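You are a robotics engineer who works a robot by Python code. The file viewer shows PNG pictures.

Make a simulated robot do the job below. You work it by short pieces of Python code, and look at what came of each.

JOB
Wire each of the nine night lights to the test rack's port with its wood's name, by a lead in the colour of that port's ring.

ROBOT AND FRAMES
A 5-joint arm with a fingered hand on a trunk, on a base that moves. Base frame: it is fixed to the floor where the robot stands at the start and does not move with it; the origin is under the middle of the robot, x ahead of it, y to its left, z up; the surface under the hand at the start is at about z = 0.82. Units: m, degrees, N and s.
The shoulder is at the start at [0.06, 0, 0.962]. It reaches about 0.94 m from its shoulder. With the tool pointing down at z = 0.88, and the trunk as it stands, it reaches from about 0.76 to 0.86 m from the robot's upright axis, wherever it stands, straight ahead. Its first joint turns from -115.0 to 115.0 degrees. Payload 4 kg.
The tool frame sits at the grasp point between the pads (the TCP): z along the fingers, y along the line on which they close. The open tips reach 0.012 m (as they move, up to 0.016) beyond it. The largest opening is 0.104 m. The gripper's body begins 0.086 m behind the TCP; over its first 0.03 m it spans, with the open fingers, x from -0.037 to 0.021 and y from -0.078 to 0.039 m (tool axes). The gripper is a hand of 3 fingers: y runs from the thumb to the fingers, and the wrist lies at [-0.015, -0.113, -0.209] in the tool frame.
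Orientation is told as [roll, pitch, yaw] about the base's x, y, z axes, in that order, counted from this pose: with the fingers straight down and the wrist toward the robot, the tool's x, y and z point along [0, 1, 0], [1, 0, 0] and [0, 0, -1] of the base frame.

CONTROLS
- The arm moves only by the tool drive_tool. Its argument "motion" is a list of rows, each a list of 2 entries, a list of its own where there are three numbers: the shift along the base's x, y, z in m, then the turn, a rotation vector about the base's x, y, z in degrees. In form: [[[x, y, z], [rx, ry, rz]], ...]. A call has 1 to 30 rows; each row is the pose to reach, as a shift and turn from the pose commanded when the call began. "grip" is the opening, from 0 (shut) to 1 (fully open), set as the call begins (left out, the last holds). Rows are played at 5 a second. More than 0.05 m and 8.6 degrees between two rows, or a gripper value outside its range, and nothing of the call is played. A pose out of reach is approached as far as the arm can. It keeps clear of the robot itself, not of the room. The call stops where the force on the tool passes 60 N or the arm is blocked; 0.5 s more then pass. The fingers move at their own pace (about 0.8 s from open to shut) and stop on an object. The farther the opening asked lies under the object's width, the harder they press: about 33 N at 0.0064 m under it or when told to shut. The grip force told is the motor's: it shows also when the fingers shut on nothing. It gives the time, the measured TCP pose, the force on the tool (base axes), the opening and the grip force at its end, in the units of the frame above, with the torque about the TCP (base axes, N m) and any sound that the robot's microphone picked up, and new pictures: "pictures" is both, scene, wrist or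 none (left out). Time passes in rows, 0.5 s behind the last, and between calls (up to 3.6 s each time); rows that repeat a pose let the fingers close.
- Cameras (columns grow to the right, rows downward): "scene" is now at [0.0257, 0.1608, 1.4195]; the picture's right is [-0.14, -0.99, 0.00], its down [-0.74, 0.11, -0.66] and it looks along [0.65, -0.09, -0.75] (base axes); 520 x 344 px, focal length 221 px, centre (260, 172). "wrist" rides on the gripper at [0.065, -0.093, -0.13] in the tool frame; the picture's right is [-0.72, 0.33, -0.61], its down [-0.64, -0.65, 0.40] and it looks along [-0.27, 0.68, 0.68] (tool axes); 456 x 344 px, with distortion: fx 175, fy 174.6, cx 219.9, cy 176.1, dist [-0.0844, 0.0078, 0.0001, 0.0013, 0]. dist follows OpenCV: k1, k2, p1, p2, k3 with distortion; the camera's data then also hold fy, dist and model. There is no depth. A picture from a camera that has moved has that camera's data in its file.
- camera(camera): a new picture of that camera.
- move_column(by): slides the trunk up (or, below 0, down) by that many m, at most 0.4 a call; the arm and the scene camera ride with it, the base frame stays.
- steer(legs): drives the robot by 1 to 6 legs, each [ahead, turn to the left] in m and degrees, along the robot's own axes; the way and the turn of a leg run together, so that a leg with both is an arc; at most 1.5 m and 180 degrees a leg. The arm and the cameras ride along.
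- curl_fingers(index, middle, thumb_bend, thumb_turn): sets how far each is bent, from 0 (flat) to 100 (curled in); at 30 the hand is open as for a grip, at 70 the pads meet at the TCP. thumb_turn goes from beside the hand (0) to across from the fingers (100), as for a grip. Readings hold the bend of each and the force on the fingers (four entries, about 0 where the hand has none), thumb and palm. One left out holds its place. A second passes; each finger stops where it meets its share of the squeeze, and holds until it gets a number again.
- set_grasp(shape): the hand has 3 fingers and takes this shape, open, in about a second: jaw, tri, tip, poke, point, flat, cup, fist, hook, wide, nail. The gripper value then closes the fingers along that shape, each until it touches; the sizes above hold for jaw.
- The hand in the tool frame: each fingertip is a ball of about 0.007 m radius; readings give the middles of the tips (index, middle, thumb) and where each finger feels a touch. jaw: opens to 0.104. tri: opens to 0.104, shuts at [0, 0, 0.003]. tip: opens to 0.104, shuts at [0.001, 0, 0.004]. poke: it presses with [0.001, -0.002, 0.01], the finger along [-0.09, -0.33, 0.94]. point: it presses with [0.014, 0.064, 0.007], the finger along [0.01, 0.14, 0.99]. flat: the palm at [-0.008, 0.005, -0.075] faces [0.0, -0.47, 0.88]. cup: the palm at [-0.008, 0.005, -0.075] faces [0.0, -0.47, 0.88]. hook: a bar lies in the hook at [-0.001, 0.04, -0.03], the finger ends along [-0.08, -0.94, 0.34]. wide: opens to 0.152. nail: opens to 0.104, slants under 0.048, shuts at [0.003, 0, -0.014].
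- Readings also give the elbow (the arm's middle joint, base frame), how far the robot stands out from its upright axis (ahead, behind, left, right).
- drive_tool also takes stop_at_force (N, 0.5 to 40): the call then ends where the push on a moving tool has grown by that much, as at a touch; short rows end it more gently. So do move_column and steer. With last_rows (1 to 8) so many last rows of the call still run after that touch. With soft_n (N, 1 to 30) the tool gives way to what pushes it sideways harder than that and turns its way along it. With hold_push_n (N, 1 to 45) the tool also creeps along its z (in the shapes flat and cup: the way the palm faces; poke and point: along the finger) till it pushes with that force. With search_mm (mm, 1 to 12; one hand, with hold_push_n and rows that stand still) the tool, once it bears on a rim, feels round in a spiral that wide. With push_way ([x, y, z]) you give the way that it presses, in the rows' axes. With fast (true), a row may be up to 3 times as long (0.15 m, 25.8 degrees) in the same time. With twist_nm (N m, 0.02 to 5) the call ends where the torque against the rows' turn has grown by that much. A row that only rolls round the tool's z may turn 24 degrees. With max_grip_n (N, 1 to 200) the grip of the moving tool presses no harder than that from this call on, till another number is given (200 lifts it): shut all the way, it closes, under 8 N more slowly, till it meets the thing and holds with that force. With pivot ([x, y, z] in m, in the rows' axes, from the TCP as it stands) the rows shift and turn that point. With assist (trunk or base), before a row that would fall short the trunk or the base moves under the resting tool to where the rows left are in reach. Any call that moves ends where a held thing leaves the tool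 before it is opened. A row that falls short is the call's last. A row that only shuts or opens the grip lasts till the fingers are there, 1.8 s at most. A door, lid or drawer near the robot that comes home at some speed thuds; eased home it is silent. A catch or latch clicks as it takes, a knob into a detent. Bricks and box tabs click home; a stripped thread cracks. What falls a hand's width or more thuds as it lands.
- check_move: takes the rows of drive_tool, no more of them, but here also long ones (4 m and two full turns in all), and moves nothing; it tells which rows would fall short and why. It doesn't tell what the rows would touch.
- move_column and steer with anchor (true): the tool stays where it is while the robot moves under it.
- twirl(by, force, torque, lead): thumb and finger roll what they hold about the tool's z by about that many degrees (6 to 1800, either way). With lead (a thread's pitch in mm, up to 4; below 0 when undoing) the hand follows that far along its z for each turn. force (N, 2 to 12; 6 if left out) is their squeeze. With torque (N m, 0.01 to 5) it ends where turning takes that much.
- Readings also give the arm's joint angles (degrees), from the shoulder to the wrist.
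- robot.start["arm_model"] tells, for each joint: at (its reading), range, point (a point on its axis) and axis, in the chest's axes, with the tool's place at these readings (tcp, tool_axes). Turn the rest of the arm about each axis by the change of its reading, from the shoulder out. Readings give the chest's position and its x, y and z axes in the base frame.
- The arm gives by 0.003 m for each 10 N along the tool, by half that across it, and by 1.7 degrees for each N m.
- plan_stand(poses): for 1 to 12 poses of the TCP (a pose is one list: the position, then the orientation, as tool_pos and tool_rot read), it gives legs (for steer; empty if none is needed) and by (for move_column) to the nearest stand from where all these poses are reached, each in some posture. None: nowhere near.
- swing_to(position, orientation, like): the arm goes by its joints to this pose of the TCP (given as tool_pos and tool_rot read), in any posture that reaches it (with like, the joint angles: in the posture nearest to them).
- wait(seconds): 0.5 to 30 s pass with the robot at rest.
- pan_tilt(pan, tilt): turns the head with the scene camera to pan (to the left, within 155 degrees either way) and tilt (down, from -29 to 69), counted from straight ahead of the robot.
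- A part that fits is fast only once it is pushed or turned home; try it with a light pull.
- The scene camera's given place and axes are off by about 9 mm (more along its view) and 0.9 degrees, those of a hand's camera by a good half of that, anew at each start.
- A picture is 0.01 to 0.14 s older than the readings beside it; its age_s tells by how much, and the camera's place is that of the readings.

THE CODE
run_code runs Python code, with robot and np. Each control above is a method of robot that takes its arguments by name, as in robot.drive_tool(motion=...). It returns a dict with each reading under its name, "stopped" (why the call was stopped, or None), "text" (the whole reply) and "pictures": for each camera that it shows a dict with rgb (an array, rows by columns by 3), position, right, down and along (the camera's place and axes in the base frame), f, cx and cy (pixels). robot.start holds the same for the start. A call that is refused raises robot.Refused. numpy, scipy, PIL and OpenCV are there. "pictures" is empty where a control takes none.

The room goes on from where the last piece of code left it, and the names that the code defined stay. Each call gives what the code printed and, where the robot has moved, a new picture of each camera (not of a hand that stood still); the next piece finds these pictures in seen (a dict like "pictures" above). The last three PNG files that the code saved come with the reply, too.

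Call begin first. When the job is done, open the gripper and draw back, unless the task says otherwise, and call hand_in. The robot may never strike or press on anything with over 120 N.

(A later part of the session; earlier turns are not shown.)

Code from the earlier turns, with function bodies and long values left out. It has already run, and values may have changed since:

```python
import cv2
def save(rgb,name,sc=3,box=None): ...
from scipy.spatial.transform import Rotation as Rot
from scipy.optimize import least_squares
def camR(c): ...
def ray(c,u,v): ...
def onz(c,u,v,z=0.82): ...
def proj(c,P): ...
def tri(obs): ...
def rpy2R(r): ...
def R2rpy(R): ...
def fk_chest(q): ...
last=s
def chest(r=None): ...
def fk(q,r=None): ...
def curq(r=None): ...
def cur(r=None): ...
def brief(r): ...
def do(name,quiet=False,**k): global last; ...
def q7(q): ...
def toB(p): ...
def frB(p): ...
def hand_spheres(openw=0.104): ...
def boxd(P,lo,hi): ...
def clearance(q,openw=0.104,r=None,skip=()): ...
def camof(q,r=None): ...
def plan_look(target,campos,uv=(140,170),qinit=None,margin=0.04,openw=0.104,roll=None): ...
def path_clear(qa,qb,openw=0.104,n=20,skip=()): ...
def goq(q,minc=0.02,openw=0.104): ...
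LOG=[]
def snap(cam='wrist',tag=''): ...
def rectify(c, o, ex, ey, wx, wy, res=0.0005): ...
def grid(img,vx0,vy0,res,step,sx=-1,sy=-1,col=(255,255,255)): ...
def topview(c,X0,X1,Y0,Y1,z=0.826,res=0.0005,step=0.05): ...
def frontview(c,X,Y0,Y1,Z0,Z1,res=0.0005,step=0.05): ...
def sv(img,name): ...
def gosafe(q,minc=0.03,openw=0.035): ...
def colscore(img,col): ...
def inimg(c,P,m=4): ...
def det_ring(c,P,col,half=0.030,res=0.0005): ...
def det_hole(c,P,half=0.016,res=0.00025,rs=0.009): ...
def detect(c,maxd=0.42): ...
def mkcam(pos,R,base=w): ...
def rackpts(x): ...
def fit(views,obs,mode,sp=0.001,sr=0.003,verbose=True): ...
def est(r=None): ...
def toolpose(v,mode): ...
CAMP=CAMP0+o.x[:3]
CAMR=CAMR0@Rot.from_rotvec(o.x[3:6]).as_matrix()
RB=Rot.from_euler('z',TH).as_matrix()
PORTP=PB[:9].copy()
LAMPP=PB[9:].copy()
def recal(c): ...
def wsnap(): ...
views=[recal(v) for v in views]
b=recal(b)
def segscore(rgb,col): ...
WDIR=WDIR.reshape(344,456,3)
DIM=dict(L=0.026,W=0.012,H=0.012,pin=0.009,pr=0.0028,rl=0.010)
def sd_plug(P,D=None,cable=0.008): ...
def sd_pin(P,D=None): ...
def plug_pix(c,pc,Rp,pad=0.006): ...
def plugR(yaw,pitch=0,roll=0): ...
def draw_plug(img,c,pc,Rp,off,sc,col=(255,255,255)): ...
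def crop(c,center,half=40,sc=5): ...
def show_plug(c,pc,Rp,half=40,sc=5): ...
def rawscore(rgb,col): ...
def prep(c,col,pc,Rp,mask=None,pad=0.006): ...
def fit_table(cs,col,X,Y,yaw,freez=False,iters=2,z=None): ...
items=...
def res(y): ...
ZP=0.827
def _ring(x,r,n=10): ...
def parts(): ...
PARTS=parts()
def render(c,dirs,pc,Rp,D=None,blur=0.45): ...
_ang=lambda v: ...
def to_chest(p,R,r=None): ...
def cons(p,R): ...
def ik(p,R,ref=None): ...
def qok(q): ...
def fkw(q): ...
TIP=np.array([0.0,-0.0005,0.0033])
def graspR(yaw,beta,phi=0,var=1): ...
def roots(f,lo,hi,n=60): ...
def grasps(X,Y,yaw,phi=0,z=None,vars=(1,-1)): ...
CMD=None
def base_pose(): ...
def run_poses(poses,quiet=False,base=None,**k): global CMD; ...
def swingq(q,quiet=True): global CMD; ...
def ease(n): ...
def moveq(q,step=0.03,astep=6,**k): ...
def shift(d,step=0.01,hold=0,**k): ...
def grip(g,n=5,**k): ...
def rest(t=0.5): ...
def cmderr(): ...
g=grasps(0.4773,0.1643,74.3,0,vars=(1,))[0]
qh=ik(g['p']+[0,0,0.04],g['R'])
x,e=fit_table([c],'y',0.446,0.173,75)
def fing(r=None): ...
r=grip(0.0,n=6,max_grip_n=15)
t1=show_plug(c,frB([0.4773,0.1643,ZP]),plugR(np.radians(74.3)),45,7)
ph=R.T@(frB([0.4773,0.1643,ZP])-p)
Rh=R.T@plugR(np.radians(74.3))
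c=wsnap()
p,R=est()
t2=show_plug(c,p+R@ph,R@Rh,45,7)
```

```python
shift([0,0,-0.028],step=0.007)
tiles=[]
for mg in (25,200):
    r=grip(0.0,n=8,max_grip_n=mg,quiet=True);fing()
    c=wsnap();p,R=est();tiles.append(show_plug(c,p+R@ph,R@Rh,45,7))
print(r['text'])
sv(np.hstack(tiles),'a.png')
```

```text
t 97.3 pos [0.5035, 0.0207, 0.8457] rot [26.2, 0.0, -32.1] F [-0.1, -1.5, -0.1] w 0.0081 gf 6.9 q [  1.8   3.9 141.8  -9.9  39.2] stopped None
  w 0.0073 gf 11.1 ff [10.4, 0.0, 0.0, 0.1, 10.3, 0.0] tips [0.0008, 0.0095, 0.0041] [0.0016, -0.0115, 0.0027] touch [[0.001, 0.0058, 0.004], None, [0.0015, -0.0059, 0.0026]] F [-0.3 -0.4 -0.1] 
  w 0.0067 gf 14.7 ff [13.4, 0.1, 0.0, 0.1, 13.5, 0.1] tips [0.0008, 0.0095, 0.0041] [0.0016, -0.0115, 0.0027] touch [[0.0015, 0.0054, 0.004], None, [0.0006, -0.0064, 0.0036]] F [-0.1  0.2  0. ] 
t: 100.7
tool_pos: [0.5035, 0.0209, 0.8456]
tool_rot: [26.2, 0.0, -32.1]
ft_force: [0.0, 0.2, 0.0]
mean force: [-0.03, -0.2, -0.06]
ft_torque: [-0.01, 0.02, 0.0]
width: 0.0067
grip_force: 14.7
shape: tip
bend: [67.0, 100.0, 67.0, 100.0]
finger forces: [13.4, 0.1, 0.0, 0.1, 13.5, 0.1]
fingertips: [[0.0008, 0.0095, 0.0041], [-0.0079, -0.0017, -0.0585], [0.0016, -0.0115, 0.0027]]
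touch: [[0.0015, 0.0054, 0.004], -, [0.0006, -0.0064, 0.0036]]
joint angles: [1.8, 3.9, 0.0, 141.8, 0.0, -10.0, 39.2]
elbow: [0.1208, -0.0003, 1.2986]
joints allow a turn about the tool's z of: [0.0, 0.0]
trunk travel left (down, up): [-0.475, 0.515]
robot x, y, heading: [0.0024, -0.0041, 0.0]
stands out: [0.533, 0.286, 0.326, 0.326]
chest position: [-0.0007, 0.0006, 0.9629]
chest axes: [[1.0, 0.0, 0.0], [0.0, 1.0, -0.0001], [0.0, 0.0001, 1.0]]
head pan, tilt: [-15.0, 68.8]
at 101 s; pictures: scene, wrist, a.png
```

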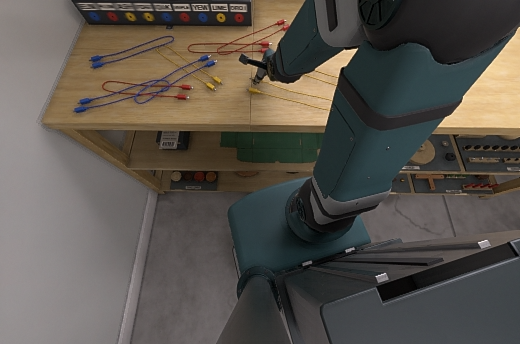

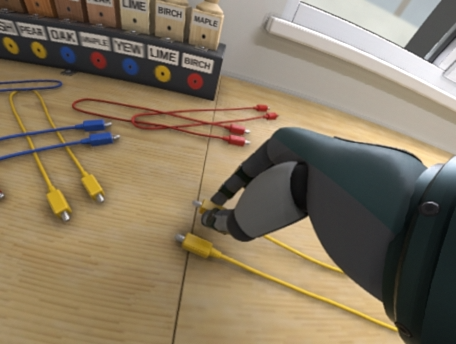

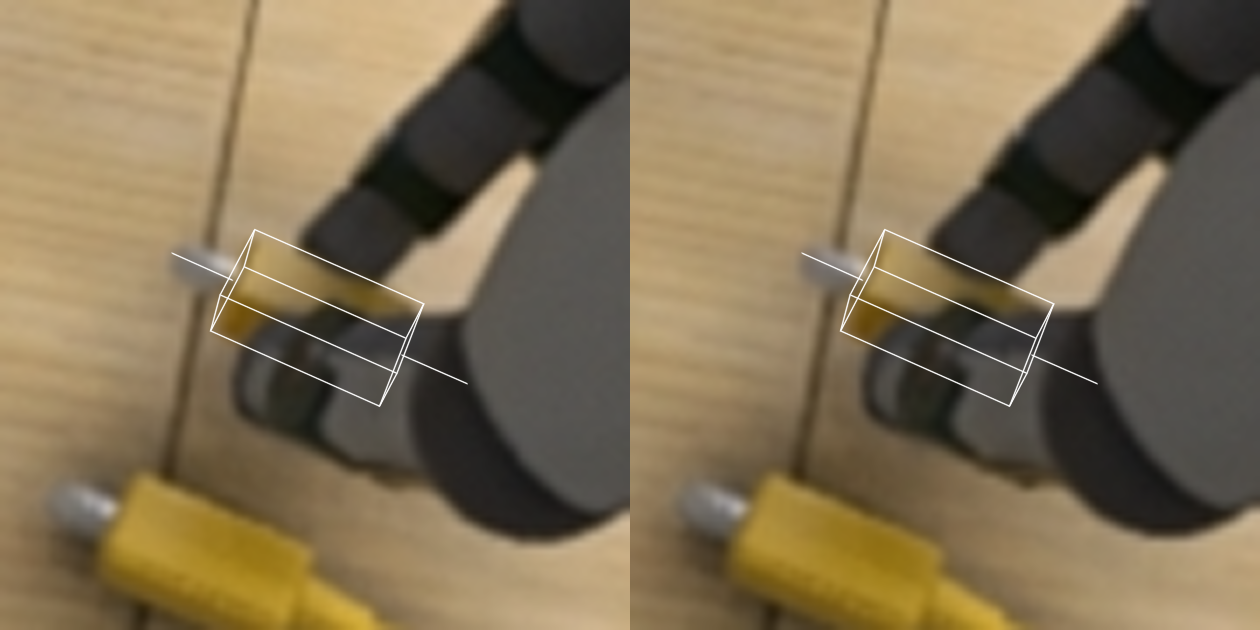

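```python
def dirv(yaw,pitch=0): return RB@np.array([np.cos(np.radians(yaw))*np.cos(np.radians(pitch)),np.sin(np.radians(yaw))*np.cos(np.radians(pitch)),np.sin(np.radians(pitch))])
def align(a,b):
    v=np.cross(a,b);sn=np.linalg.norm(v)
    return np.eye(3) if sn<1e-9 else Rot.from_rotvec(v/sn*np.arctan2(sn,a@b)).as_matrix()
def solve_hold(P,u,ph,uh,Rref,span=60):
    R1=align(Rref@uh,u)@Rref
    Rf=lambda f:Rot.from_rotvec(u*np.radians(f)).as_matrix()@R1
    rs=roots(lambda f:cons(P-Rf(f)@ph,Rf(f)),-span,span,n=25)
    if not rs: return None
    f=min(rs,key=abs);return P-Rf(f)@ph,Rf(f)
def plug_state(ph,uh,pose=None):
    p,R=pose or base_pose();u=toB(R@uh)
    return np.r_[toB(p+R@ph),np.degrees(np.arctan2(u[1],u[0])),np.degrees(np.arcsin(u[2]))]
def plan_plug(ph,uh,tgt,start=None,step=0.015,astep=4,lin=False):
    pose=start or base_pose();s0=plug_state(ph,uh,pose);tgt=np.array(tgt,float)
    n=int(np.ceil(max(np.linalg.norm(tgt[:3]-s0[:3])/step,np.abs(tgt[3:]-s0[3:]).max()/astep,1)*(1 if lin else 1.25)))
    for rep in range(4):
        out=[];R=pose[1];worst=0
        for t in (np.arange(1,n+1)/n if lin else ease(n)):
            s_=s0+(tgt-s0)*t;o=solve_hold(frB(s_[:3]),dirv(s_[3],s_[4]),ph,uh,R)
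            if o is None: raise Exception('no solution at %s'%s_)
            worst=max(worst,np.degrees(Rot.from_matrix(o[1]@R.T).magnitude()));R=o[1];out.append(o)
        if worst<7.5: break
        n=int(n*worst/6.5)+1
    for o in out:
        if not qok(ik(*o)): raise Exception('joint limit %s at %s'%(ik(*o),plug_state(ph,uh,o)))
    return out
def minclear(poses,openw=0.014):
    m={}
    for o in poses:
        for k,v in clearance(ik(*o),openw).items(): m[k]=round(min(m.get(k,9),v),3)
    return m
uh=Rh[:,0]
print(plug_state(ph,uh))
pl=plan_plug(ph,uh,[0.50,0.17,0.87,65,0])
pl+=plan_plug(ph,uh,[0.53,0.20,0.865,20,0],start=pl[-1])
print(len(pl),ik(*pl[-1]),minclear(pl),toB(pl[-1][1].T))
run_poses(pl);rest();fing()
c=wsnap();p,R=est();sv(show_plug(c,p+R@ph,R@Rh,45,7),'a.png')
```

```text
[ 0.4771  0.1648  0.8391 74.35    0.    ]
19 [ -0.6495  11.9747 119.0943  28.1775 103.4262] {'table': 0.014, 'left': 0.576, 'back': 0.314, 'rack': 0.194, 'lamps': 0.211, 'sill': 0.253} [[ 0.9375  0.0469  0.3447]
 [ 0.2676 -0.7304 -0.6284]
 [ 0.2223  0.6814 -0.6973]]
t 105.0 pos [0.5628, 0.0357, 0.8688] rot [26.3, 39.0, -86.6] F [0.5, -0.4, -0.1] w 0.0067 gf 15.1 q [ -0.6  12.  119.1  28.2 103.5] stopped None
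  w 0.0067 gf 15.0 ff [13.3, 0.0, 0.1, 0.1, 13.2, 0.1] tips [0.0008, 0.0095, 0.0041] [0.0016, -0.0115, 0.0027] touch [[0.0005, 0.0046, 0.0043], None, [0.0012, -0.0076, 0.003]] F [-0.1  0.4  0.2]
at 105 s; pictures: scene, wrist, a.png
```

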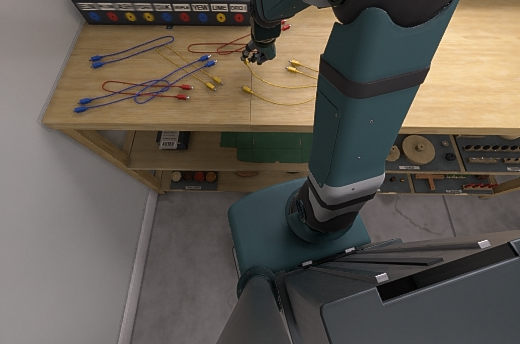

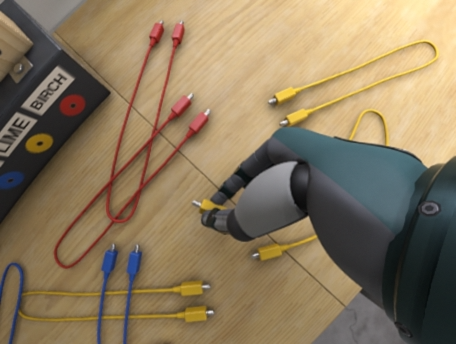

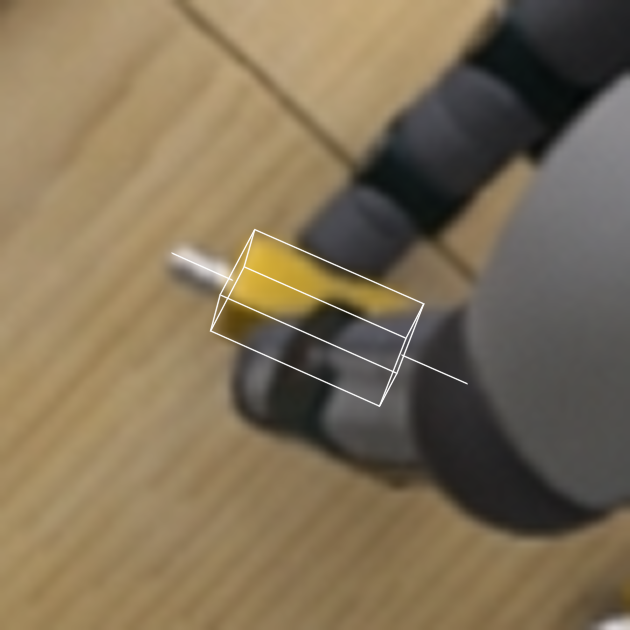

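```python
shift([0,0,-0.016],step=0.006)
r=shift([0,0,-0.025],step=0.003,stop_at_force=2.5);fing();print(plug_state(ph,uh))
shift([0,0,0.004],step=0.004,quiet=True)
grip(0.2,n=4,quiet=True);fing()
shift([0,0,0.05],step=0.01)
def viewpose(X,Y,yaw,h=0.05):
    return None
p,R=base_pose();qv=ik(p-R[:,0]*0.03+[0,0,0.02],R);moveq(qv);rest()
c=wsnap()
x,e=fit_table([c],'y',0.53,0.20,20);print(x,np.degrees(x[2]),e)
sv(show_plug(c,frB([x[0],x[1],ZP]),plugR(x[2]),50,6),'a.png')
```

```text
t 106.4 pos [0.5624, 0.0362, 0.8515] rot [26.2, 39.0, -86.8] F [-0.3, -0.1, -0.6] w 0.0067 gf 15.4 q [ -0.6  13.7 120.   25.7 103.6] stopped None
t 108.5 pos [0.564, 0.0352, 0.8358] rot [26.3, 39.0, -86.6] F [-0.6, 0.8, 0.8] w 0.0075 gf 18.3 q [ -0.6  15.7 120.7  23.  103.6] stopped stopped in row 8: the force on the tool changed by as much as was asked; the commanded pose now lies on the row's line, as far along as the tool got
  w 0.0075 gf 18.3 ff [17.7, 0.1, 0.0, 0.0, 17.5, 0.0] tips [0.0017, 0.0088, 0.0039] [0.0019, -0.0114, 0.0025] touch [[0.0019, 0.0051, 0.0039], None, [0.0008, -0.0069, 0.0031]] F [-0.8  0.6  0.8] 
[ 0.5304  0.1994  0.8312 19.8058 -0.0824]
  w 0.0212 gf 0.0 ff [2.5, 0.0, 0.1, 0.0, 0.0, 0.0] tips [0.0005, 0.016, 0.0037] [0.0004, -0.0201, 0.0033] touch [[-0.0053, 0.0177, 0.0105], None, None] F [0.3 0.8 2.1] 
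t 112.1 pos [0.5624, 0.0365, 0.8895] rot [26.3, 39.0, -86.6] F [0.2, 0.1, 0.2] w 0.02 gf 0.0 q [ -0.7  10.1 117.8  31.4 103.6] stopped None
t 113.0 pos [0.5376, 0.0443, 0.8982] rot [26.4, 39.4, -86.5] F [-0.3, 0.3, -0.9] w 0.02 gf 0.2 q [ -1.7   5.2 122.4  31.6 104.7] stopped None
[0.5243 0.2045 0.7798 0.827 ] 44.67882486890086 0.1110080935106454
at 113 s; pictures: scene, wrist, a.png
```

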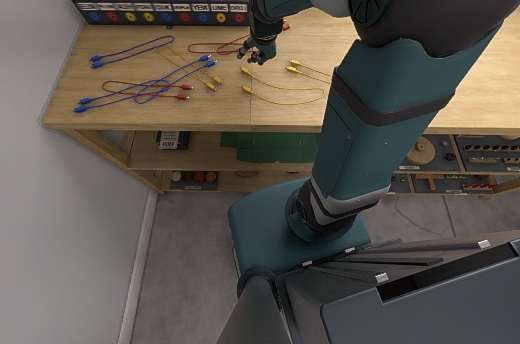

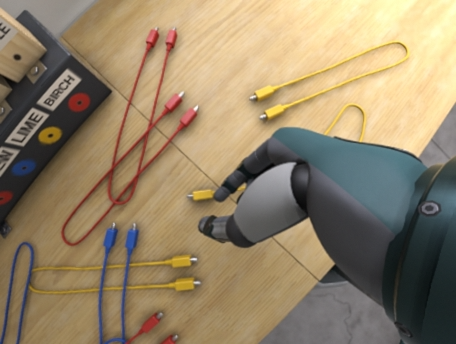

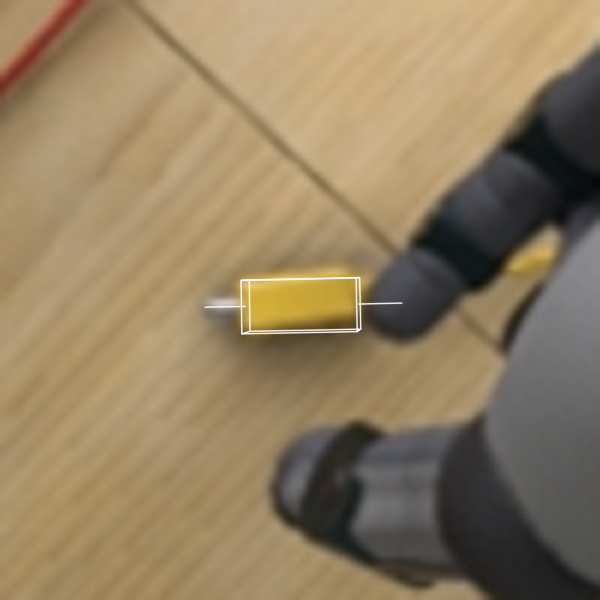

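```python
def fit6(cs,col,x0,free=(0,1,2,3,4,5),iters=2,mask=None):
    # x: X,Y,Z,yaw,pitch,roll (rad)
    x=np.array(x0,float);free=list(free);sc=np.array([.001,.001,.001,.05,.05,.05])
    for it in range(iters):
        pr=[(c,prep(c,col,frB(x[:3]),plugR(*x[3:]),mask=mask,pad=0.008 if it==0 else 0.005)) for c in cs];pr=[(c,p) for c,p in pr if p]
        if not pr: return x,9
        def res(y):
            xx=x.copy();xx[free]=y
            return np.concatenate([render(c,p[0],frB(xx[:3]),plugR(*xx[3:]),blur=(0.9 if it==0 else 0.4))-p[1] for c,p in pr])
        o=least_squares(res,x[free],x_scale=sc[free],max_nfev=25);x[free]=o.x
    return x,float(np.sqrt(np.mean(o.fun**2)))
def fmt(x): return '%.4f %.4f %.4f yaw %.1f pitch %.1f roll %.1f'%(*x[:3],*np.degrees(x[3:]))
cA=c
q,cst=plan_look(frB([0.52,0.20,0.83]),frB([0.44,0.17,0.99]),uv=(130,160),qinit=[0,10,115,10,-60],margin=0.05,openw=0.03)
gosafe(q);rest();cB=wsnap()
for r0 in (0,45,90):
    x,e=fit6([cA,cB],'y',[0.5243,0.2045,0.828,np.radians(44.7),0,np.radians(r0)]);print(fmt(x),e)
sv(np.hstack([show_plug(c,frB(x[:3]),plugR(*x[3:]),40,7) for c in (cA,cB)]),'a.png')
```

```text
0.5241 0.2027 0.8296 yaw 49.3 pitch 6.3 roll -10.4 0.08877747369985398
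0.5240 0.2022 0.8296 yaw 50.2 pitch -0.2 roll 60.1 0.1144543643705223
0.5234 0.2023 0.8301 yaw 50.2 pitch 4.8 roll 88.5 0.09525915340727563
at 117 s; pictures: scene, wrist, a.png
```

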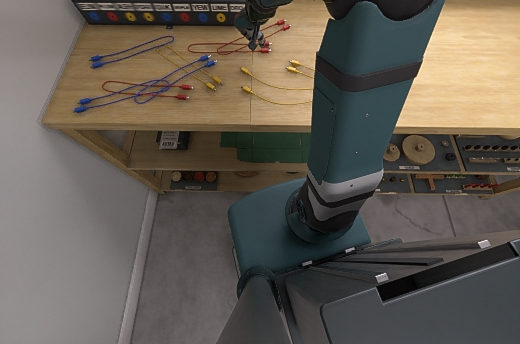

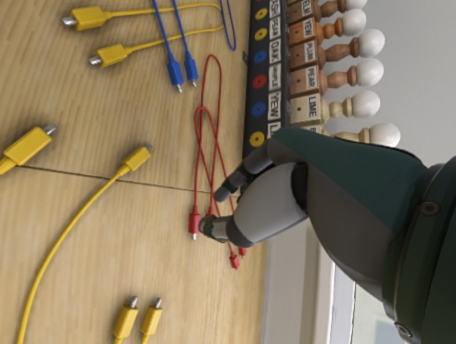

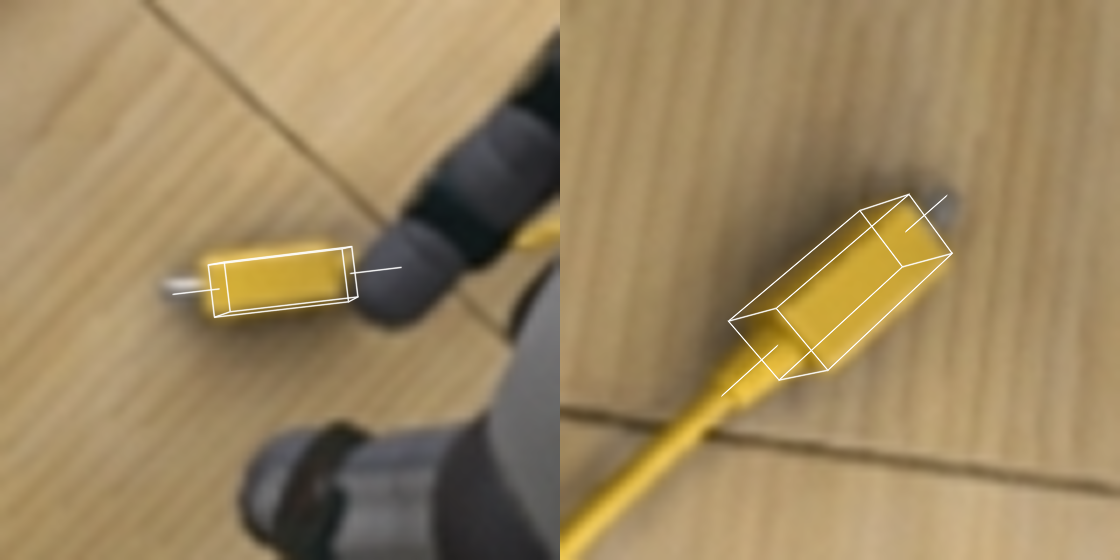

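```python
HM=np.zeros((344,456),np.uint8)
cv2.fillPoly(HM,[np.array([(194,222),(203,214),(222,213),(211,197),(214,188),(240,160),(272,124),(340,130),(425,160),(456,152),(456,344),(385,344),(375,300),(330,270),(305,230),(245,252),(205,242),(194,232)])],1)
def fitp(cs,col,X,Y,yaw,z=None,rolls=(0,90),zs=0.002):
    best=None
    x,e=fit6(cs,col,[X,Y,z or ZP,np.radians(yaw),0,0],free=(0,1,3))
    for r0 in rolls:
        x0=x.copy();x0[5]=np.radians(r0);zc=(z or ZP)+(0.001 if r0 else 0)
        pr=[(c,prep(c,col,frB(x[:3]),plugR(*x[3:]),pad=0.006)) for c in cs];pr=[(c,p) for c,p in pr if p]
        def res(xx):
            return np.r_[np.concatenate([render(c,p[0],frB(xx[:3]),plugR(*xx[3:]),blur=0.4)-p[1] for c,p in pr]),(xx[2]-zc)/zs*0.8,xx[4]/0.1*0.8,(xx[5]-x0[5])/0.2*0.8]
        o=least_squares(res,x0,x_scale=[.001,.001,.001,.05,.05,.05],max_nfev=25)
        if best is None or o.cost<best.cost: best=o
    return best.x,float(np.sqrt(np.mean(best.fun**2)))
def near_q(p,R):
    q=ik(p,R);return q
def viewqs(g,P,var=1):
    # two views with the plug beside the tips
    R=g['R'];out=[]
    for d,dq in ((-R[:,0]*0.04-R[:,1]*0.035+np.array([0,0,0.055]),0),(-R[:,0]*0.035+R[:,1]*0.04+np.array([0,0,0.045]),0)):
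        p=g['p']+d;p[2]=max(p[2],g['p'][2]+0.035)
        out.append(ik(p,R))
    return out
def pixof(q,P):
    p,R=fkw(q);return proj(mkcam(p+R@CAMP,R@CAMR),P)[0]
gs=grasps(0.565,0.035,67,0,vars=(1,));g=gs[0];print(g['beta'],g['q'])
vq=viewqs(g,None)
for q in vq: print(q,pixof(q,frB([0.565,0.035,ZP])),clearance(q,0.02))
cs=[]
for q in vq:
    gosafe(q,minc=0.02);rest();cs.append(wsnap())
x,e=fitp(cs,'y',0.565,0.035,67);print(fmt(x),e)
sv(np.hstack([show_plug(c,frB(x[:3]),plugR(*x[3:]),40,5) for c in cs]),'a.png')
```

```text
17.31498905806799 [ 17.9711  14.5804 126.6124  -1.5059  27.3946]
[ 21.9416   2.6552 133.1209   3.9787  24.3652] [175.425  185.8018] {'table': 0.04013418258551505, 'left': 0.7028992146480472, 'back': 0.32360511098083555, 'rack': 0.2653029126500305, 'lamps': 0.29941502047741925, 'sill': 0.2536051109808356}
[ 24.5346  14.1187 119.7679   5.9861  22.3809] [137.3709 238.0835] {'table': 0.03143255481742358, 'left': 0.7176728721509533, 'back': 0.25343927872629957, 'rack': 0.2471910794516658, 'lamps': 0.2761759438496846, 'sill': 0.1834431026671852}
0.5610 0.0380 0.8253 yaw 67.6 pitch 4.7 roll -1.1 0.13598469329487603
at 121 s; pictures: scene, wrist, a.png
```

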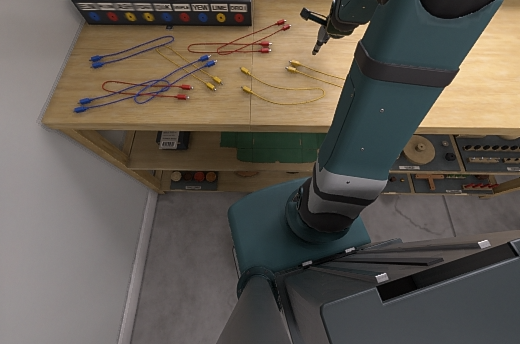

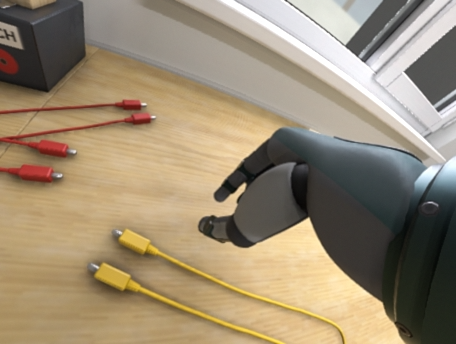

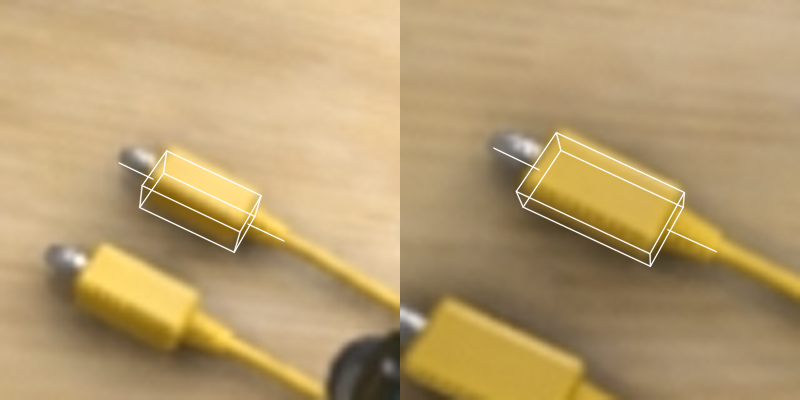

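```python
def rawscore(rgb,col):
    f=np.asarray(rgb).astype(np.float32);R,G,B=f[...,0],f[...,1],f[...,2]
    if col=='y': return (G-B)/255
    if col=='r': return (R-G-0.6*(G-B))/255
    if col=='b': return (B-R*0.6-G*0.2)/255
def prep(c,col,pc,Rp,mask=None,pad=0.006):
    m=plug_pix(c,pc,Rp,pad)&((HM==0) if mask is None else mask)
    if m.sum()<40: return None
    dirs=WDIR[m];raw=rawscore(c['rgb'],col)[m]
    S=render(c,dirs,pc,Rp)
    if (S>0.5).sum()<10: return None
    fg=np.percentile(raw[S>0.5],45);bg=np.percentile(raw[S<0.5],55)
    if fg-bg<0.06: fg=np.percentile(raw,88);bg=np.percentile(raw,40)
    return dirs,np.clip(((raw-bg)/(fg-bg)-0.15)/0.6,0,1)
x,e=fitp(cs,'y',0.565,0.035,67);print(fmt(x),e)
x2,e=fitp([cA,cB],'y',0.524,0.2025,49);print(fmt(x2),e)
for it in items: 
    xx,e=fitp(it[4],*it[:4]);print(fmt(xx),e)
sv(np.hstack([show_plug(c,frB(x[:3]),plugR(*x[3:]),35,5) for c in cs]+[show_plug(c,frB(x2[:3]),plugR(*x2[3:]),35,5) for c in (cA,cB)]),'a.png')
```

```text
0.5615 0.0376 0.8285 yaw 67.4 pitch 0.1 roll 93.0 0.06586560446993334
0.5250 0.2022 0.8294 yaw 48.7 pitch 5.4 roll 85.8 0.08692590973735474
0.4586 0.3094 0.8277 yaw -127.8 pitch -2.2 roll 96.6 0.0774263112899796
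0.4839 0.2893 0.8277 yaw -128.6 pitch -1.7 roll 98.7 0.07627251579059471
0.4774 0.1636 0.8294 yaw 73.9 pitch -1.9 roll 86.4 0.08450122256830774
0.5792 0.3403 0.8268 yaw -60.0 pitch 0.8 roll 0.4 0.10151173607317666
0.5549 0.3173 0.8273 yaw -55.9 pitch 2.3 roll 6.2 0.07516023881460365
at 121 s; pictures: a.png
```

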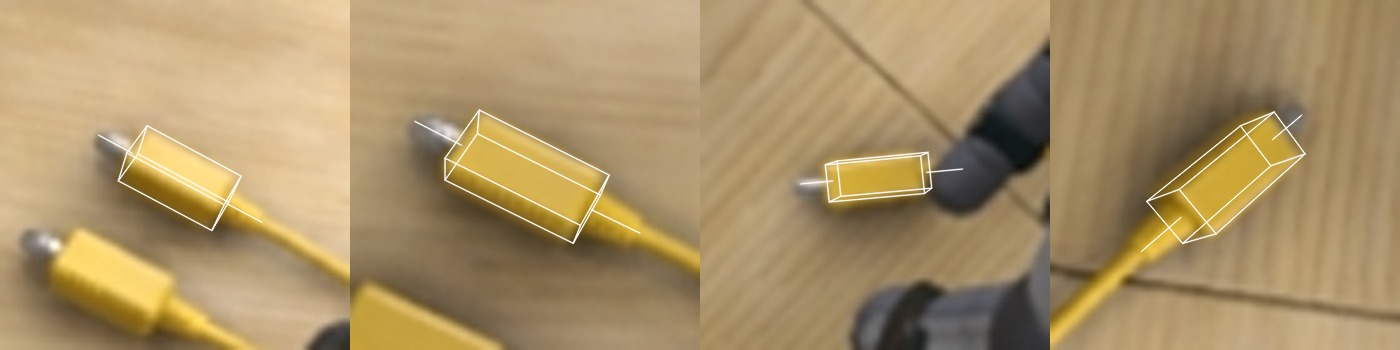

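```python
it2=items+[('y',0.5615,0.0376,67.4,cs)]
xs=[fit6(it[4],it[0],[it[1],it[2],0.828,np.radians(it[3]),0,0],free=(0,1,2,3))[0] for it in it2]
prs=[[(c,prep(c,it[0],frB(x[:3]),plugR(x[3]),pad=0.005)) for c in it[4]] for it,x in zip(it2,xs)]
def res(y):
    global PARTS
    DIM.update(L=y[0],W=y[1],H=y[2]);PARTS=parts();out=[]
    for k,pr in enumerate(prs):
        x=y[4+3*k:7+3*k]
        for c,p in pr:
            if p: out.append(render(c,p[0],frB([x[0],x[1],y[3]]),plugR(x[2]),blur=0.4)-p[1])
    return np.concatenate(out)
y0=np.r_[0.026,0.012,0.012,0.828,np.concatenate([x[[0,1,3]] for x in xs])]
o=least_squares(res,y0,x_scale=np.r_[[.001]*4,[.001,.001,.05]*6],max_nfev=12);print(o.x[:4],np.sqrt(np.mean(o.fun**2)))
```

```text
[0.0254 0.0115 0.0101 0.8278] 0.09218392419907742
at 121 s; pictures: none, as the robot has not moved
```

```python
DIM.update(L=0.0255,W=0.011,H=0.011);PARTS=parts();ZP=0.8278
_fitp=fitp
def fitp(cs,col,X,Y,yaw,z=None,zs=0.002): return _fitp(cs,col,X,Y,yaw,z,rolls=(0,),zs=zs)
x,e=fitp(cs,'y',0.5615,0.0376,67);print(fmt(x),e)
ZTIP=0.8302
def plan_grasp(x,var,phi=0,back=0.002,pick=0):
    yaw=np.degrees(x[3]);X=x[0]-back*np.cos(x[3]);Y=x[1]-back*np.sin(x[3])
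    gs=[g for g in grasps(X,Y,yaw,phi,z=ZTIP+abs(np.sin(np.radians(phi)))*0.016,vars=(var,)) if g['ok']]
    g=gs[pick];g.update(X=X,Y=Y,yaw=yaw,x=x);return g
def descend(g,opening=0.2):
    qh=ik(g['p']+[0,0,0.025],g['R'])
    if min(path_clear(curq(),qh,0.02).values())>0.012: moveq(qh,quiet=True,grip=opening)
    else: gosafe(qh,minc=0.015);grip(opening,n=3,quiet=True)
    run_poses([(g['p']+[0,0,h],g['R']) for h in (0.018,0.011,0.006,0.006)],quiet=True)
    r=run_poses([(g['p']+[0,0,h],g['R']) for h in (0.004,0.002,0.0,-0.001,-0.002)],stop_at_force=2.5,quiet=True)
    p,R=est();print('tips at',toB(p+R@TIP),'target',round(g['X'],4),round(g['Y'],4));fing()
g=plan_grasp(x,1);print(g['beta'],g['q'])
descend(g)
grip(0.0,n=7,max_grip_n=5,quiet=True);fing()
p,R=est();ph=R.T@(frB(x[:3])-p);Rh=R.T@plugR(*x[3:])
c=wsnap();t1=show_plug(c,p+R@ph,R@Rh,45,7)
def pivot_poses(var,b0,b1,P,yaw0,dz=0,phi=0):
    out=[];n=int(np.ceil(abs(b1-b0)/3.));yw=yaw0
    for k,be in enumerate(np.linspace(b0,b1,n+1)[1:]):
        Pk=P+np.array([0,0,dz*min(1,(k+1)/3)])
        f=lambda y:(lambda R:cons(Pk-R@TIP,R))(graspR(y,be,phi,var))
        yw=min(roots(f,yw-15,yw+15,8),key=lambda y:abs(y-yw));R=graspR(yw,be,phi,var);out.append((Pk-R@TIP,R))
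    return out,yw
p,R=base_pose()
pp,yw=pivot_poses(1,g['beta'],45,p+R@TIP,g['yaw']);print(yw,ik(*pp[-1]),minclear(pp))
run_poses(pp,stop_at_force=8);fing();rest()
c=wsnap();p,R=est();t2=show_plug(c,frB([g['X']+0.002*np.cos(np.radians(yw)),g['Y']+0.002*np.sin(np.radians(yw)),ZP]),plugR(np.radians(yw)),45,7)
sv(np.hstack([t1,t2]),'a.png')
```

```text
0.5615 0.0377 0.8285 yaw 66.9 pitch 1.7 roll -2.4 0.05985435211442385
17.497820528803764 [ 17.8937  13.9147 127.4806  -1.783   27.6513]
t 125.0 pos [0.547, -0.1272, 0.8315] rot [17.6, 0.0, -39.8] F [0.0, 0.5, 2.3] w 0.0226 gf 0.0 q [ 17.9  14.1 127.4  -1.8  27.8] stopped stopped in row 5: the force on the tool changed by as much as was asked; the commanded pose now lies on the row's line, as far along as the tool got
tips at [0.5607 0.0354 0.8288] target 0.5607 0.0358
  w 0.0226 gf 0.0 ff [0.0, 0.1, 0.1, 0.0, 0.7, 0.1] tips [0.0002, 0.0171, 0.0031] [0.0004, -0.018, 0.003] touch [None, None, [-0.0048, -0.0206, 0.0099]] F [-0.1  0.5  2.3] 
  w 0.0071 gf 2.6 ff [3.0, 0.1, 0.0, 0.1, 3.4, 0.1] tips [0.0006, 0.0113, 0.0038] [-0.0004, -0.0123, 0.0034] touch [[0.0003, 0.0057, 0.0042], None, [0.0009, -0.007, 0.0043]] F [ 0.2 -0.4  0. ] 
44.355822101269965 [ 18.9975  16.2394 139.7658 -31.6193  58.9584] {'table': -0.008, 'left': 0.68, 'back': 0.282, 'rack': 0.215, 'lamps': 0.252, 'sill': 0.214}
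t 129.2 pos [0.5451, -0.1256, 0.8325] rot [44.7, 0.0, -62.0] F [0.3, -0.3, 0.7] w 0.007 gf 3.3 q [ 18.9  16.1 139.8 -31.4  58.7] stopped None
  w 0.007 gf 3.3 ff [3.2, 0.1, 0.0, 0.0, 3.0, 0.0] tips [0.0006, 0.0113, 0.0038] [0.001, -0.0116, 0.003] touch [[-0.0009, 0.0072, 0.0043], None, [0.0012, -0.0059, 0.0036]] F [ 0.4 -0.2  0.7]
at 130 s; pictures: scene, wrist, a.png
```

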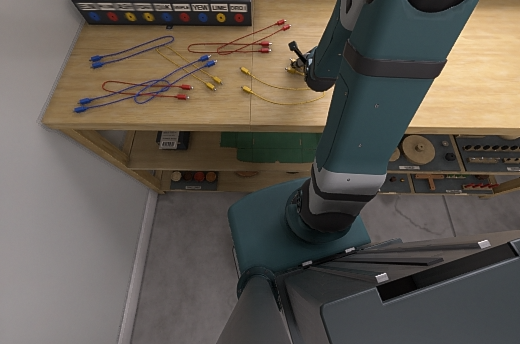

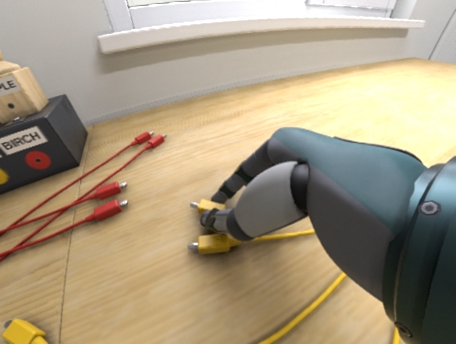

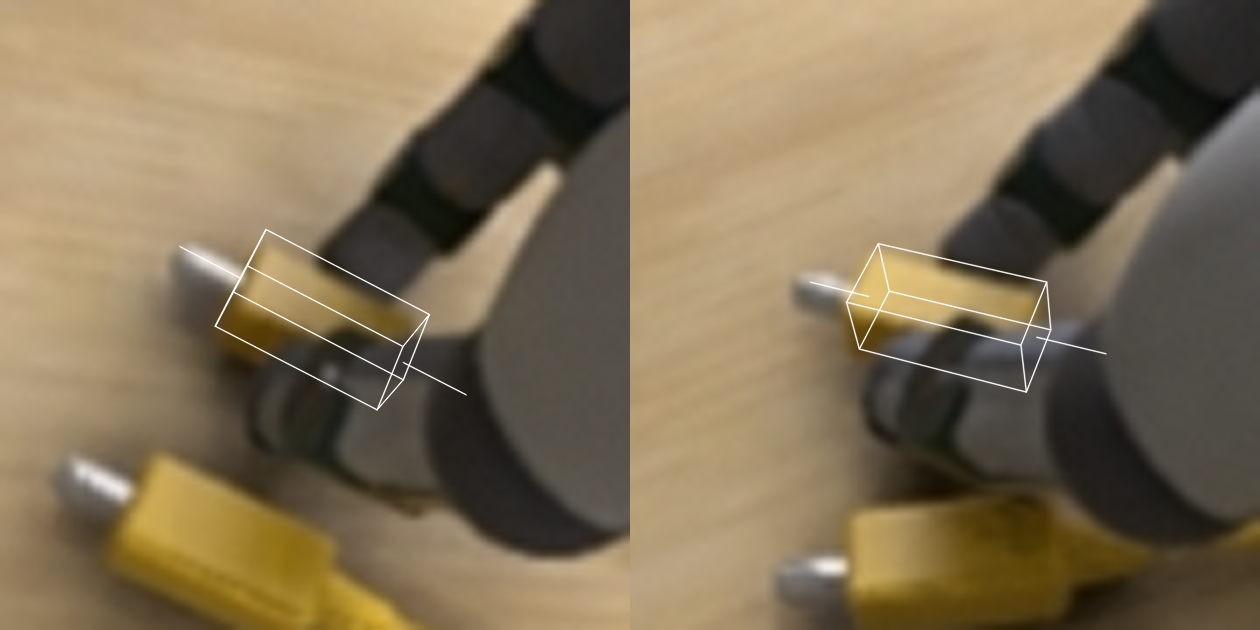

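```python
grip(0.0,n=6,max_grip_n=200,quiet=True);fing()
shift([0,0,0.035],step=0.007);rest();fing()
c=wsnap()
im,off=crop(c,(213,210),35,14);
for k in range(180,250,5):
    cv2.putText(im,str(k),(int((k-off[0]+.5)*14)-12,12),0,0.4,(255,0,0),1)
    cv2.putText(im,str(k),(0,int((k-off[1]+.5)*14)+4),0,0.4,(255,0,0),1)
    for j in range(175,250,5): cv2.circle(im,(int((k-off[0]+.5)*14),int((j-off[1]+.5)*14)),1,(255,0,0),-1)
sv(im,'a.png')
```

```text
w 0.0086 gf 15.2 ff [13.9, 0.0, 0.0, 0.0, 13.8, 0.0] tips [0.0016, 0.0107, 0.0036] [0.0009, -0.0109, 0.0026] touch [[0.0017, 0.0068, 0.0035], None, [0.0011, -0.0061, 0.003]] F [-0.5  1.7 -0.2] 
t 132.5 pos [0.546, -0.1255, 0.8655] rot [44.7, 0.0, -62.0] F [-0.3, -0.6, 0.6] w 0.0086 gf 15.4 q [ 18.9  10.1 139.2 -24.8  58.7] stopped None
  w 0.0086 gf 15.5 ff [13.9, 0.0, 0.0, 0.0, 13.8, 0.1] tips [0.0016, 0.0107, 0.0036] [0.0009, -0.0109, 0.0026] touch [[0.0012, 0.0052, 0.0028], None, [0.0005, -0.0061, 0.0036]] F [ 0.1 -0.1 -0.5]
at 133 s; pictures: scene, wrist, a.png
```

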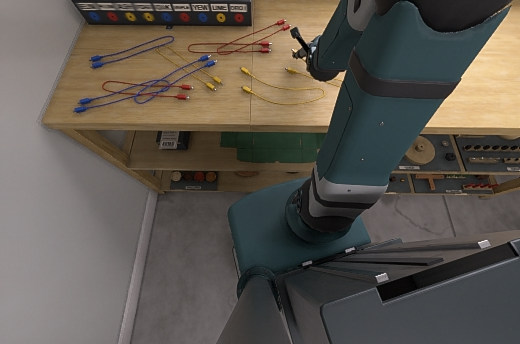

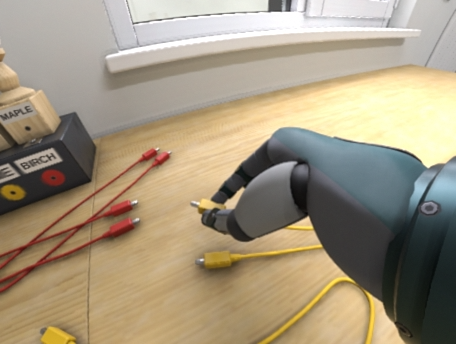

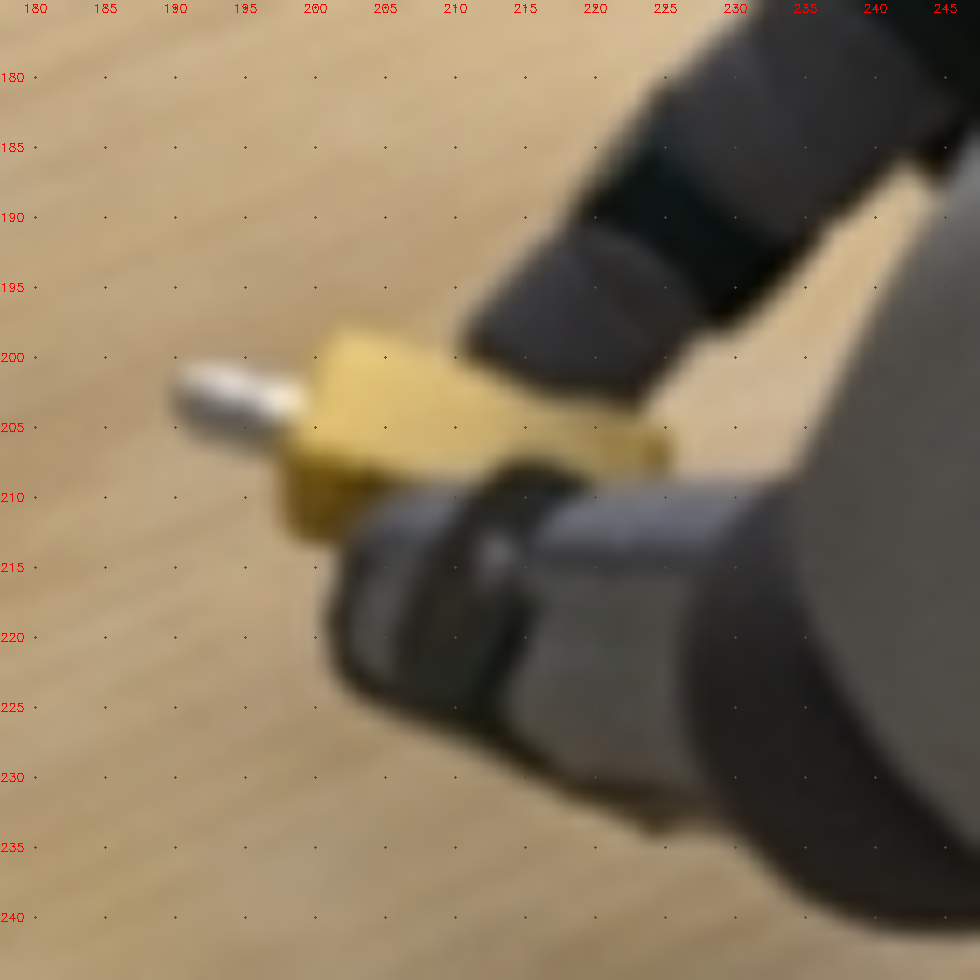

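```python
TM=np.ones((344,456),np.uint8)
cv2.fillPoly(TM,[np.array([(200,223),(201,214),(204,209),(210,207),(215,205),(221,207),(232,207),(243,183),(275,160),(456,160),(456,344),(240,250),(220,236),(204,228)])],0)
TM=TM>0
def render2(c,dirs,pc,Rp,blur=0.45):
    cR=camR(c);o=np.array(c['position']);d0=(pc-o)@cR;dist=np.linalg.norm(d0);d0/=dist
    e1=np.cross(d0,[0,1,0.]);e1/=np.linalg.norm(e1);e2=np.cross(d0,e1);B=np.stack([e1,e2,d0],1)
    q=dirs@B;xy=q[:,:2]/q[:,2:];sd={}
    for k,V in PARTS.items():
        v=((V@Rp.T+pc-o)@cR)@B;v=v[:,:2]/v[:,2:]
        h=v[cv2.convexHull((v*1000).astype(np.float32),returnPoints=False).ravel()]
        e=np.roll(h,-1,0)-h;n=np.c_[e[:,1],-e[:,0]];n/=np.linalg.norm(n,axis=1)[:,None]+1e-15
        if n[0]@(h.mean(0)-h[0])>0: n=-n
        sd[k]=(xy@n.T-(n*h).sum(1)).max(1)
    sig=blur/175*d0[2];sg=lambda x:1/(1+np.exp(np.clip(x/sig,-30,30)))
    S=sg(np.minimum(sd['body'],sd['rel']));Pn=sg(sd['pin'])
    if ((o-pc)@Rp)[0]>DIM['L']/2: S=S*(1-Pn)
    else: Pn=Pn*(1-S)
    return S,Pn
CT=mkcam(CAMP,CAMR)   # camera in tool frame
def handR(var,beta,yw=0,roll=0):
    b_=np.radians(beta);u=np.array([var*np.cos(b_),0,np.sin(b_)]);up=np.array([var*np.sin(b_),0,-np.cos(b_)])
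    return np.stack([u,np.cross(up,u),up],1)@Rot.from_euler('zx',[yw,roll],degrees=True).as_matrix()
def hand_model(y,var):
    Rh=handR(var,y[3],y[4],y[5]);R0h=handR(var,y[3])
    return np.array([0.001,0,0.0033])+R0h@np.array([y[0],0,-y[2]])+np.array([0,y[1],0]),Rh
def fit_hand(c,col,var,beta,back=0.002,down=0.002,sb=8,usepin=True):
    ct=dict(CT,rgb=c['rgb']);y0=np.array([back,-0.0004,down,beta,0,0]);y=y0.copy()
    sig=np.array([0.0015,0.0005,0.001,sb,2.0,3.0])
    f=np.asarray(c['rgb']).astype(np.float32);sat=(f[...,0]-f[...,2])/(f[...,0]+f[...,2]+20)
    for it in range(3):
        ph,Rh=hand_model(y,var)
        cs_=np.array([[a_,b_,c_] for a_ in(-0.024,0.027) for b_ in(-0.010,0.010) for c_ in(-0.009,0.009)])
        m=np.zeros((344,456),np.uint8);cv2.fillConvexPoly(m,cv2.convexHull(proj(ct,cs_@Rh.T+ph).astype(np.int32)),1);m=(m>0)&TM
        dirs=WDIR[m];raw=rawscore(c['rgb'],col)[m];S,Pn=render2(ct,dirs,ph,Rh)
        fg=np.percentile(raw[S>0.5],45);lum=f[m].max(1);wood=(S<0.2)&(Pn<0.2)&(sat[m]>0.1)
        bg=np.percentile(raw[wood] if wood.sum()>20 else raw[S<0.5],55)
        dark=np.percentile(raw[S<0.5],10) if col!='b' else bg
        D=np.clip(((raw-bg)/(fg-bg)-0.1)/0.6,0,1)
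        tip=ph+Rh[:,0]*0.019;uvt=proj(ct,tip)[0];vv,uu=np.nonzero(m);nearp=(np.hypot(uu-uvt[0],vv-uvt[1])<9)&(D<0.2)&(S<0.3)
        sw=np.median(sat[m][wood]) if wood.sum()>20 else 0.2
        DP=np.clip((sw*0.85-sat[m])/(sw*0.55),0,1)
        def res(yy):
            S,Pn=render2(ct,dirs,*hand_model(yy,var),blur=0.7 if it==0 else 0.4)
            return np.r_[S-D,(Pn-DP)*nearp*(1.0 if usepin and var==1 else 0),(yy-y0)/sig*0.7]
        o=least_squares(res,y,x_scale=sig,max_nfev=25);y=o.x
    ph,Rh=hand_model(y,var)
    print('in hand: back %.1f y %.1f down %.1f beta %.1f yaw %.1f roll %.1f'%(*(y[:3]*1000),*y[3:]),'rms %.3f'%np.sqrt(np.mean(o.fun**2)),'pin tip',(ph+Rh[:,0]*PINL)*1000)
    return ph,Rh,y
PINL=0.0255/2+0.0095
def show_hand(c,ph,Rh,half=28,sc=8):
    ct=dict(CT,rgb=c['rgb']);im,off=crop(ct,(210,208),half,sc);draw_plug(im,ct,ph,Rh,off,sc,(0,255,0));return im
ph,Rh,y=fit_hand(c,'y',1,42);t1=show_hand(c,ph,Rh)
c0=[l for l in LOG if 'tp' in l and abs(l['state']['t']-105)<0.6][-1]
a_,b_,_=fit_hand(c0,'y',1,26,back=0);t2=show_hand(c0,a_,b_)
c0=[l for l in LOG if 'tp' in l and abs(l['state']['t']-100.7)<0.6][-1]
a_,b_,_=fit_hand(c0,'y',1,36,back=0);t3=show_hand(c0,a_,b_)
sv(np.hstack([t1,t2,t3]),'a.png')
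```

```text
in hand: back 1.5 y -0.6 down 3.0 beta 36.8 yaw -2.3 roll -1.6 rms 0.110 pin tip [18.2435  0.3014 19.9259]
in hand: back -0.7 y -0.9 down 3.7 beta 27.7 yaw -0.5 roll -2.2 rms 0.109 pin tip [18.4192 -0.6838 16.5574]
in hand: back -0.7 y -1.1 down 4.3 beta 27.4 yaw -2.2 roll -1.2 rms 0.197 pin tip [18.1679 -0.2762 17.0258]
at 133 s; pictures: a.png
```

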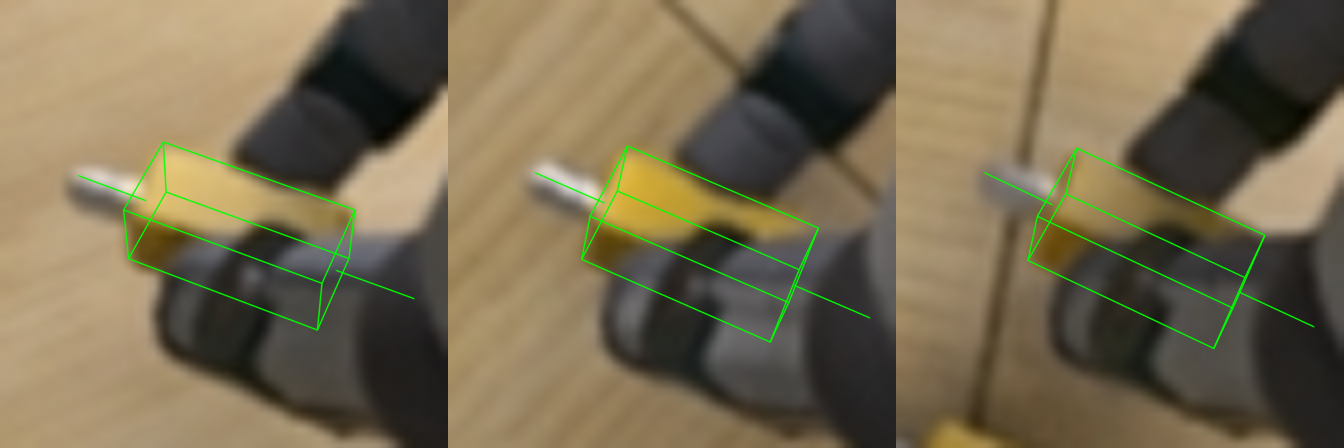

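```python
DIM['pin']=0.0103;PINL=DIM['L']/2+DIM['pin']
def parts():
    L,W,H=DIM['L']/2,DIM['W']/2,DIM['H']/2;e=0.0007
    body=[[sx*(L-a_),sy*(W-b_),sz*(H-c_)] for sx in(-1,1) for sy in(-1,1) for sz in(-1,1) for a_,b_,c_ in((0,e,e),(e,0,e),(e,e,0))]
    return dict(body=np.array(body),rel=np.array(_ring(-L,0.004)+_ring(-L-0.010,0.0026)),cab=np.array(_ring(-L-0.009,0.0018)+_ring(-L-0.022,0.0018)),
                pin=np.array(_ring(L,0.00275)+_ring(L+DIM['pin']-0.0015,0.00275)+_ring(L+DIM['pin'],0.0015)))
PARTS=parts()
def hand_spheres(openw=0.104):
    d=max(0,openw/2-0.006)
    S=[(0.001,0.0115+d,0.0036,0.007),(0.003,0.021+d*.8,-0.015,0.008),(0.007,0.030+d*.5,-0.040,0.010),(0.012,0.027,-0.082,0.013),
       (-0.014,0.027,-0.082,0.013),(-0.012,0.014,-0.037,0.010),
       (0.001,-0.0115-d,0.003,0.008),(0,-0.025-d*.8,-0.02,0.009),(0,-0.038-d*.5,-0.05,0.014),(0,-0.045,-0.085,0.022),
       (-0.008,0.008,-0.098,0.03),(-0.008,-0.045,-0.11,0.032),(-0.015,-0.0714,-0.1533,0.045),(-0.015,-0.113,-0.209,0.055),(0.062,-0.093,-0.13,0.022)]
    return np.array(S)
ph,Rh,y=fit_hand(c,'y',1,38);uh=Rh[:,0];pt=ph+uh*PINL
T=PORTP[7]
print(plug_state(pt,uh))
pl=plan_plug(pt,uh,[0.60,0.10,0.89,35,0])
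pl+=plan_plug(pt,uh,[T[0]-0.08,T[1],0.88,0,0],start=pl[-1])
pl+=plan_plug(pt,uh,[T[0]-0.02,T[1],T[2],0,0],start=pl[-1])
print(len(pl),ik(*pl[-1]),minclear(pl),toB(pl[-1][1].T))
pin=plan_plug(pt,uh,[T[0]+0.0103,T[1],T[2],0,0],start=pl[-1]);print(minclear(pin))
run_poses(pl);rest();fing();cmderr()
c=wsnap()
def pnp(c,verbose=True):
    ob=detect(c,maxd=0.36)
    if len(ob)<2: print('few features',ob);return c['tp'],c['tR'],ob
    ALL=frB(np.vstack([PORTP,LAMPP]))
    def res(d):
        p=c['tp']+d[:3];R=Rot.from_rotvec(d[3:]).as_matrix()@c['tR']
        return np.r_[(proj(mkcam(p+R@CAMP,R@CAMR),ALL[[k for k,_ in ob]])-np.array([uv for _,uv in ob])).ravel()/0.25,d[:3]/0.002,d[3:]/0.003]
    o=least_squares(res,np.zeros(6),loss='soft_l1',x_scale=0.001);d=o.x
    if verbose: print('pnp',[k for k,_ in ob],'shift mm',toB(d[:3])*1000,'deg',np.degrees(toB(d[3:])),'res px',np.round(np.abs(o.fun[:-6]).max()*0.25,2))
    return c['tp']+d[:3],Rot.from_rotvec(d[3:]).as_matrix()@c['tR'],ob
p,R,ob=pnp(c);print('tip - target mm',(toB(p+R@pt)-T)*1000)
def show_ins(c,p,R,ph,Rh,T,half=45,sc=7):
    cc=dict(mkcam(p+R@CAMP,R@CAMR),rgb=c['rgb']);im,off=crop(cc,(200,205),half,sc);draw_plug(im,cc,p+R@ph,R@Rh,off,sc,(0,255,0))
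    uv=((proj(cc,frB(np.array([T,T-[0.03,0,0]])))-off+0.5)*sc-0.5).astype(int);cv2.line(im,tuple(uv[0]),tuple(uv[1]),(255,0,255),1,cv2.LINE_AA)
    return im
sv(show_ins(c,p,R,ph,Rh,T),'a.png')
```

```text
in hand: back 1.5 y -0.6 down 3.0 beta 38.2 yaw -3.0 roll -1.4 rms 0.115 pin tip [18.4006  0.642  20.7896]
[ 0.5797  0.0524  0.8644 41.3096  6.8743]
29 [ -5.6285  35.4868  92.4454  17.6081 139.0008] {'table': 0.015, 'left': 0.494, 'back': 0.175, 'rack': 0.038, 'lamps': 0.079, 'sill': 0.161} [[ 0.7857 -0.4949  0.3712]
 [ 0.0528 -0.5442 -0.8373]
 [ 0.6164  0.6774 -0.4014]]
{'table': 0.015, 'left': 0.494, 'back': 0.145, 'rack': 0.008, 'lamps': 0.052, 'sill': 0.138}
t 139.2 pos [0.7494, 0.0801, 0.8556] rot [43.1, 56.7, -100.5] F [0.9, -0.7, -0.5] w 0.0081 gf 14.7 q [ -5.6  35.6  92.3  17.5 138.7] stopped None
  w 0.0072 gf 15.2 ff [13.7, 0.0, 0.0, 0.1, 13.5, 0.1] tips [0.0016, 0.0107, 0.0036] [0.0025, -0.0117, 0.0035] touch [[0.0013, 0.0059, 0.0042], None, [0.0023, -0.0056, 0.0034]] F [ 0.3  0.7 -1. ] 
cmd err mm [0.1389 1.0584 0.5056] deg [-0.0438 -0.176   0.2267]
pnp [4, 5, 14, 6, 15, 7, 16, 8, 17] shift mm [ 0.4065 -1.0036 -1.1538] deg [-0.0815  0.086   0.0455] res px 0.19
tip - target mm [-19.4737   0.1801  -0.6156]
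at 140 s; pictures: scene, wrist, a.png
```

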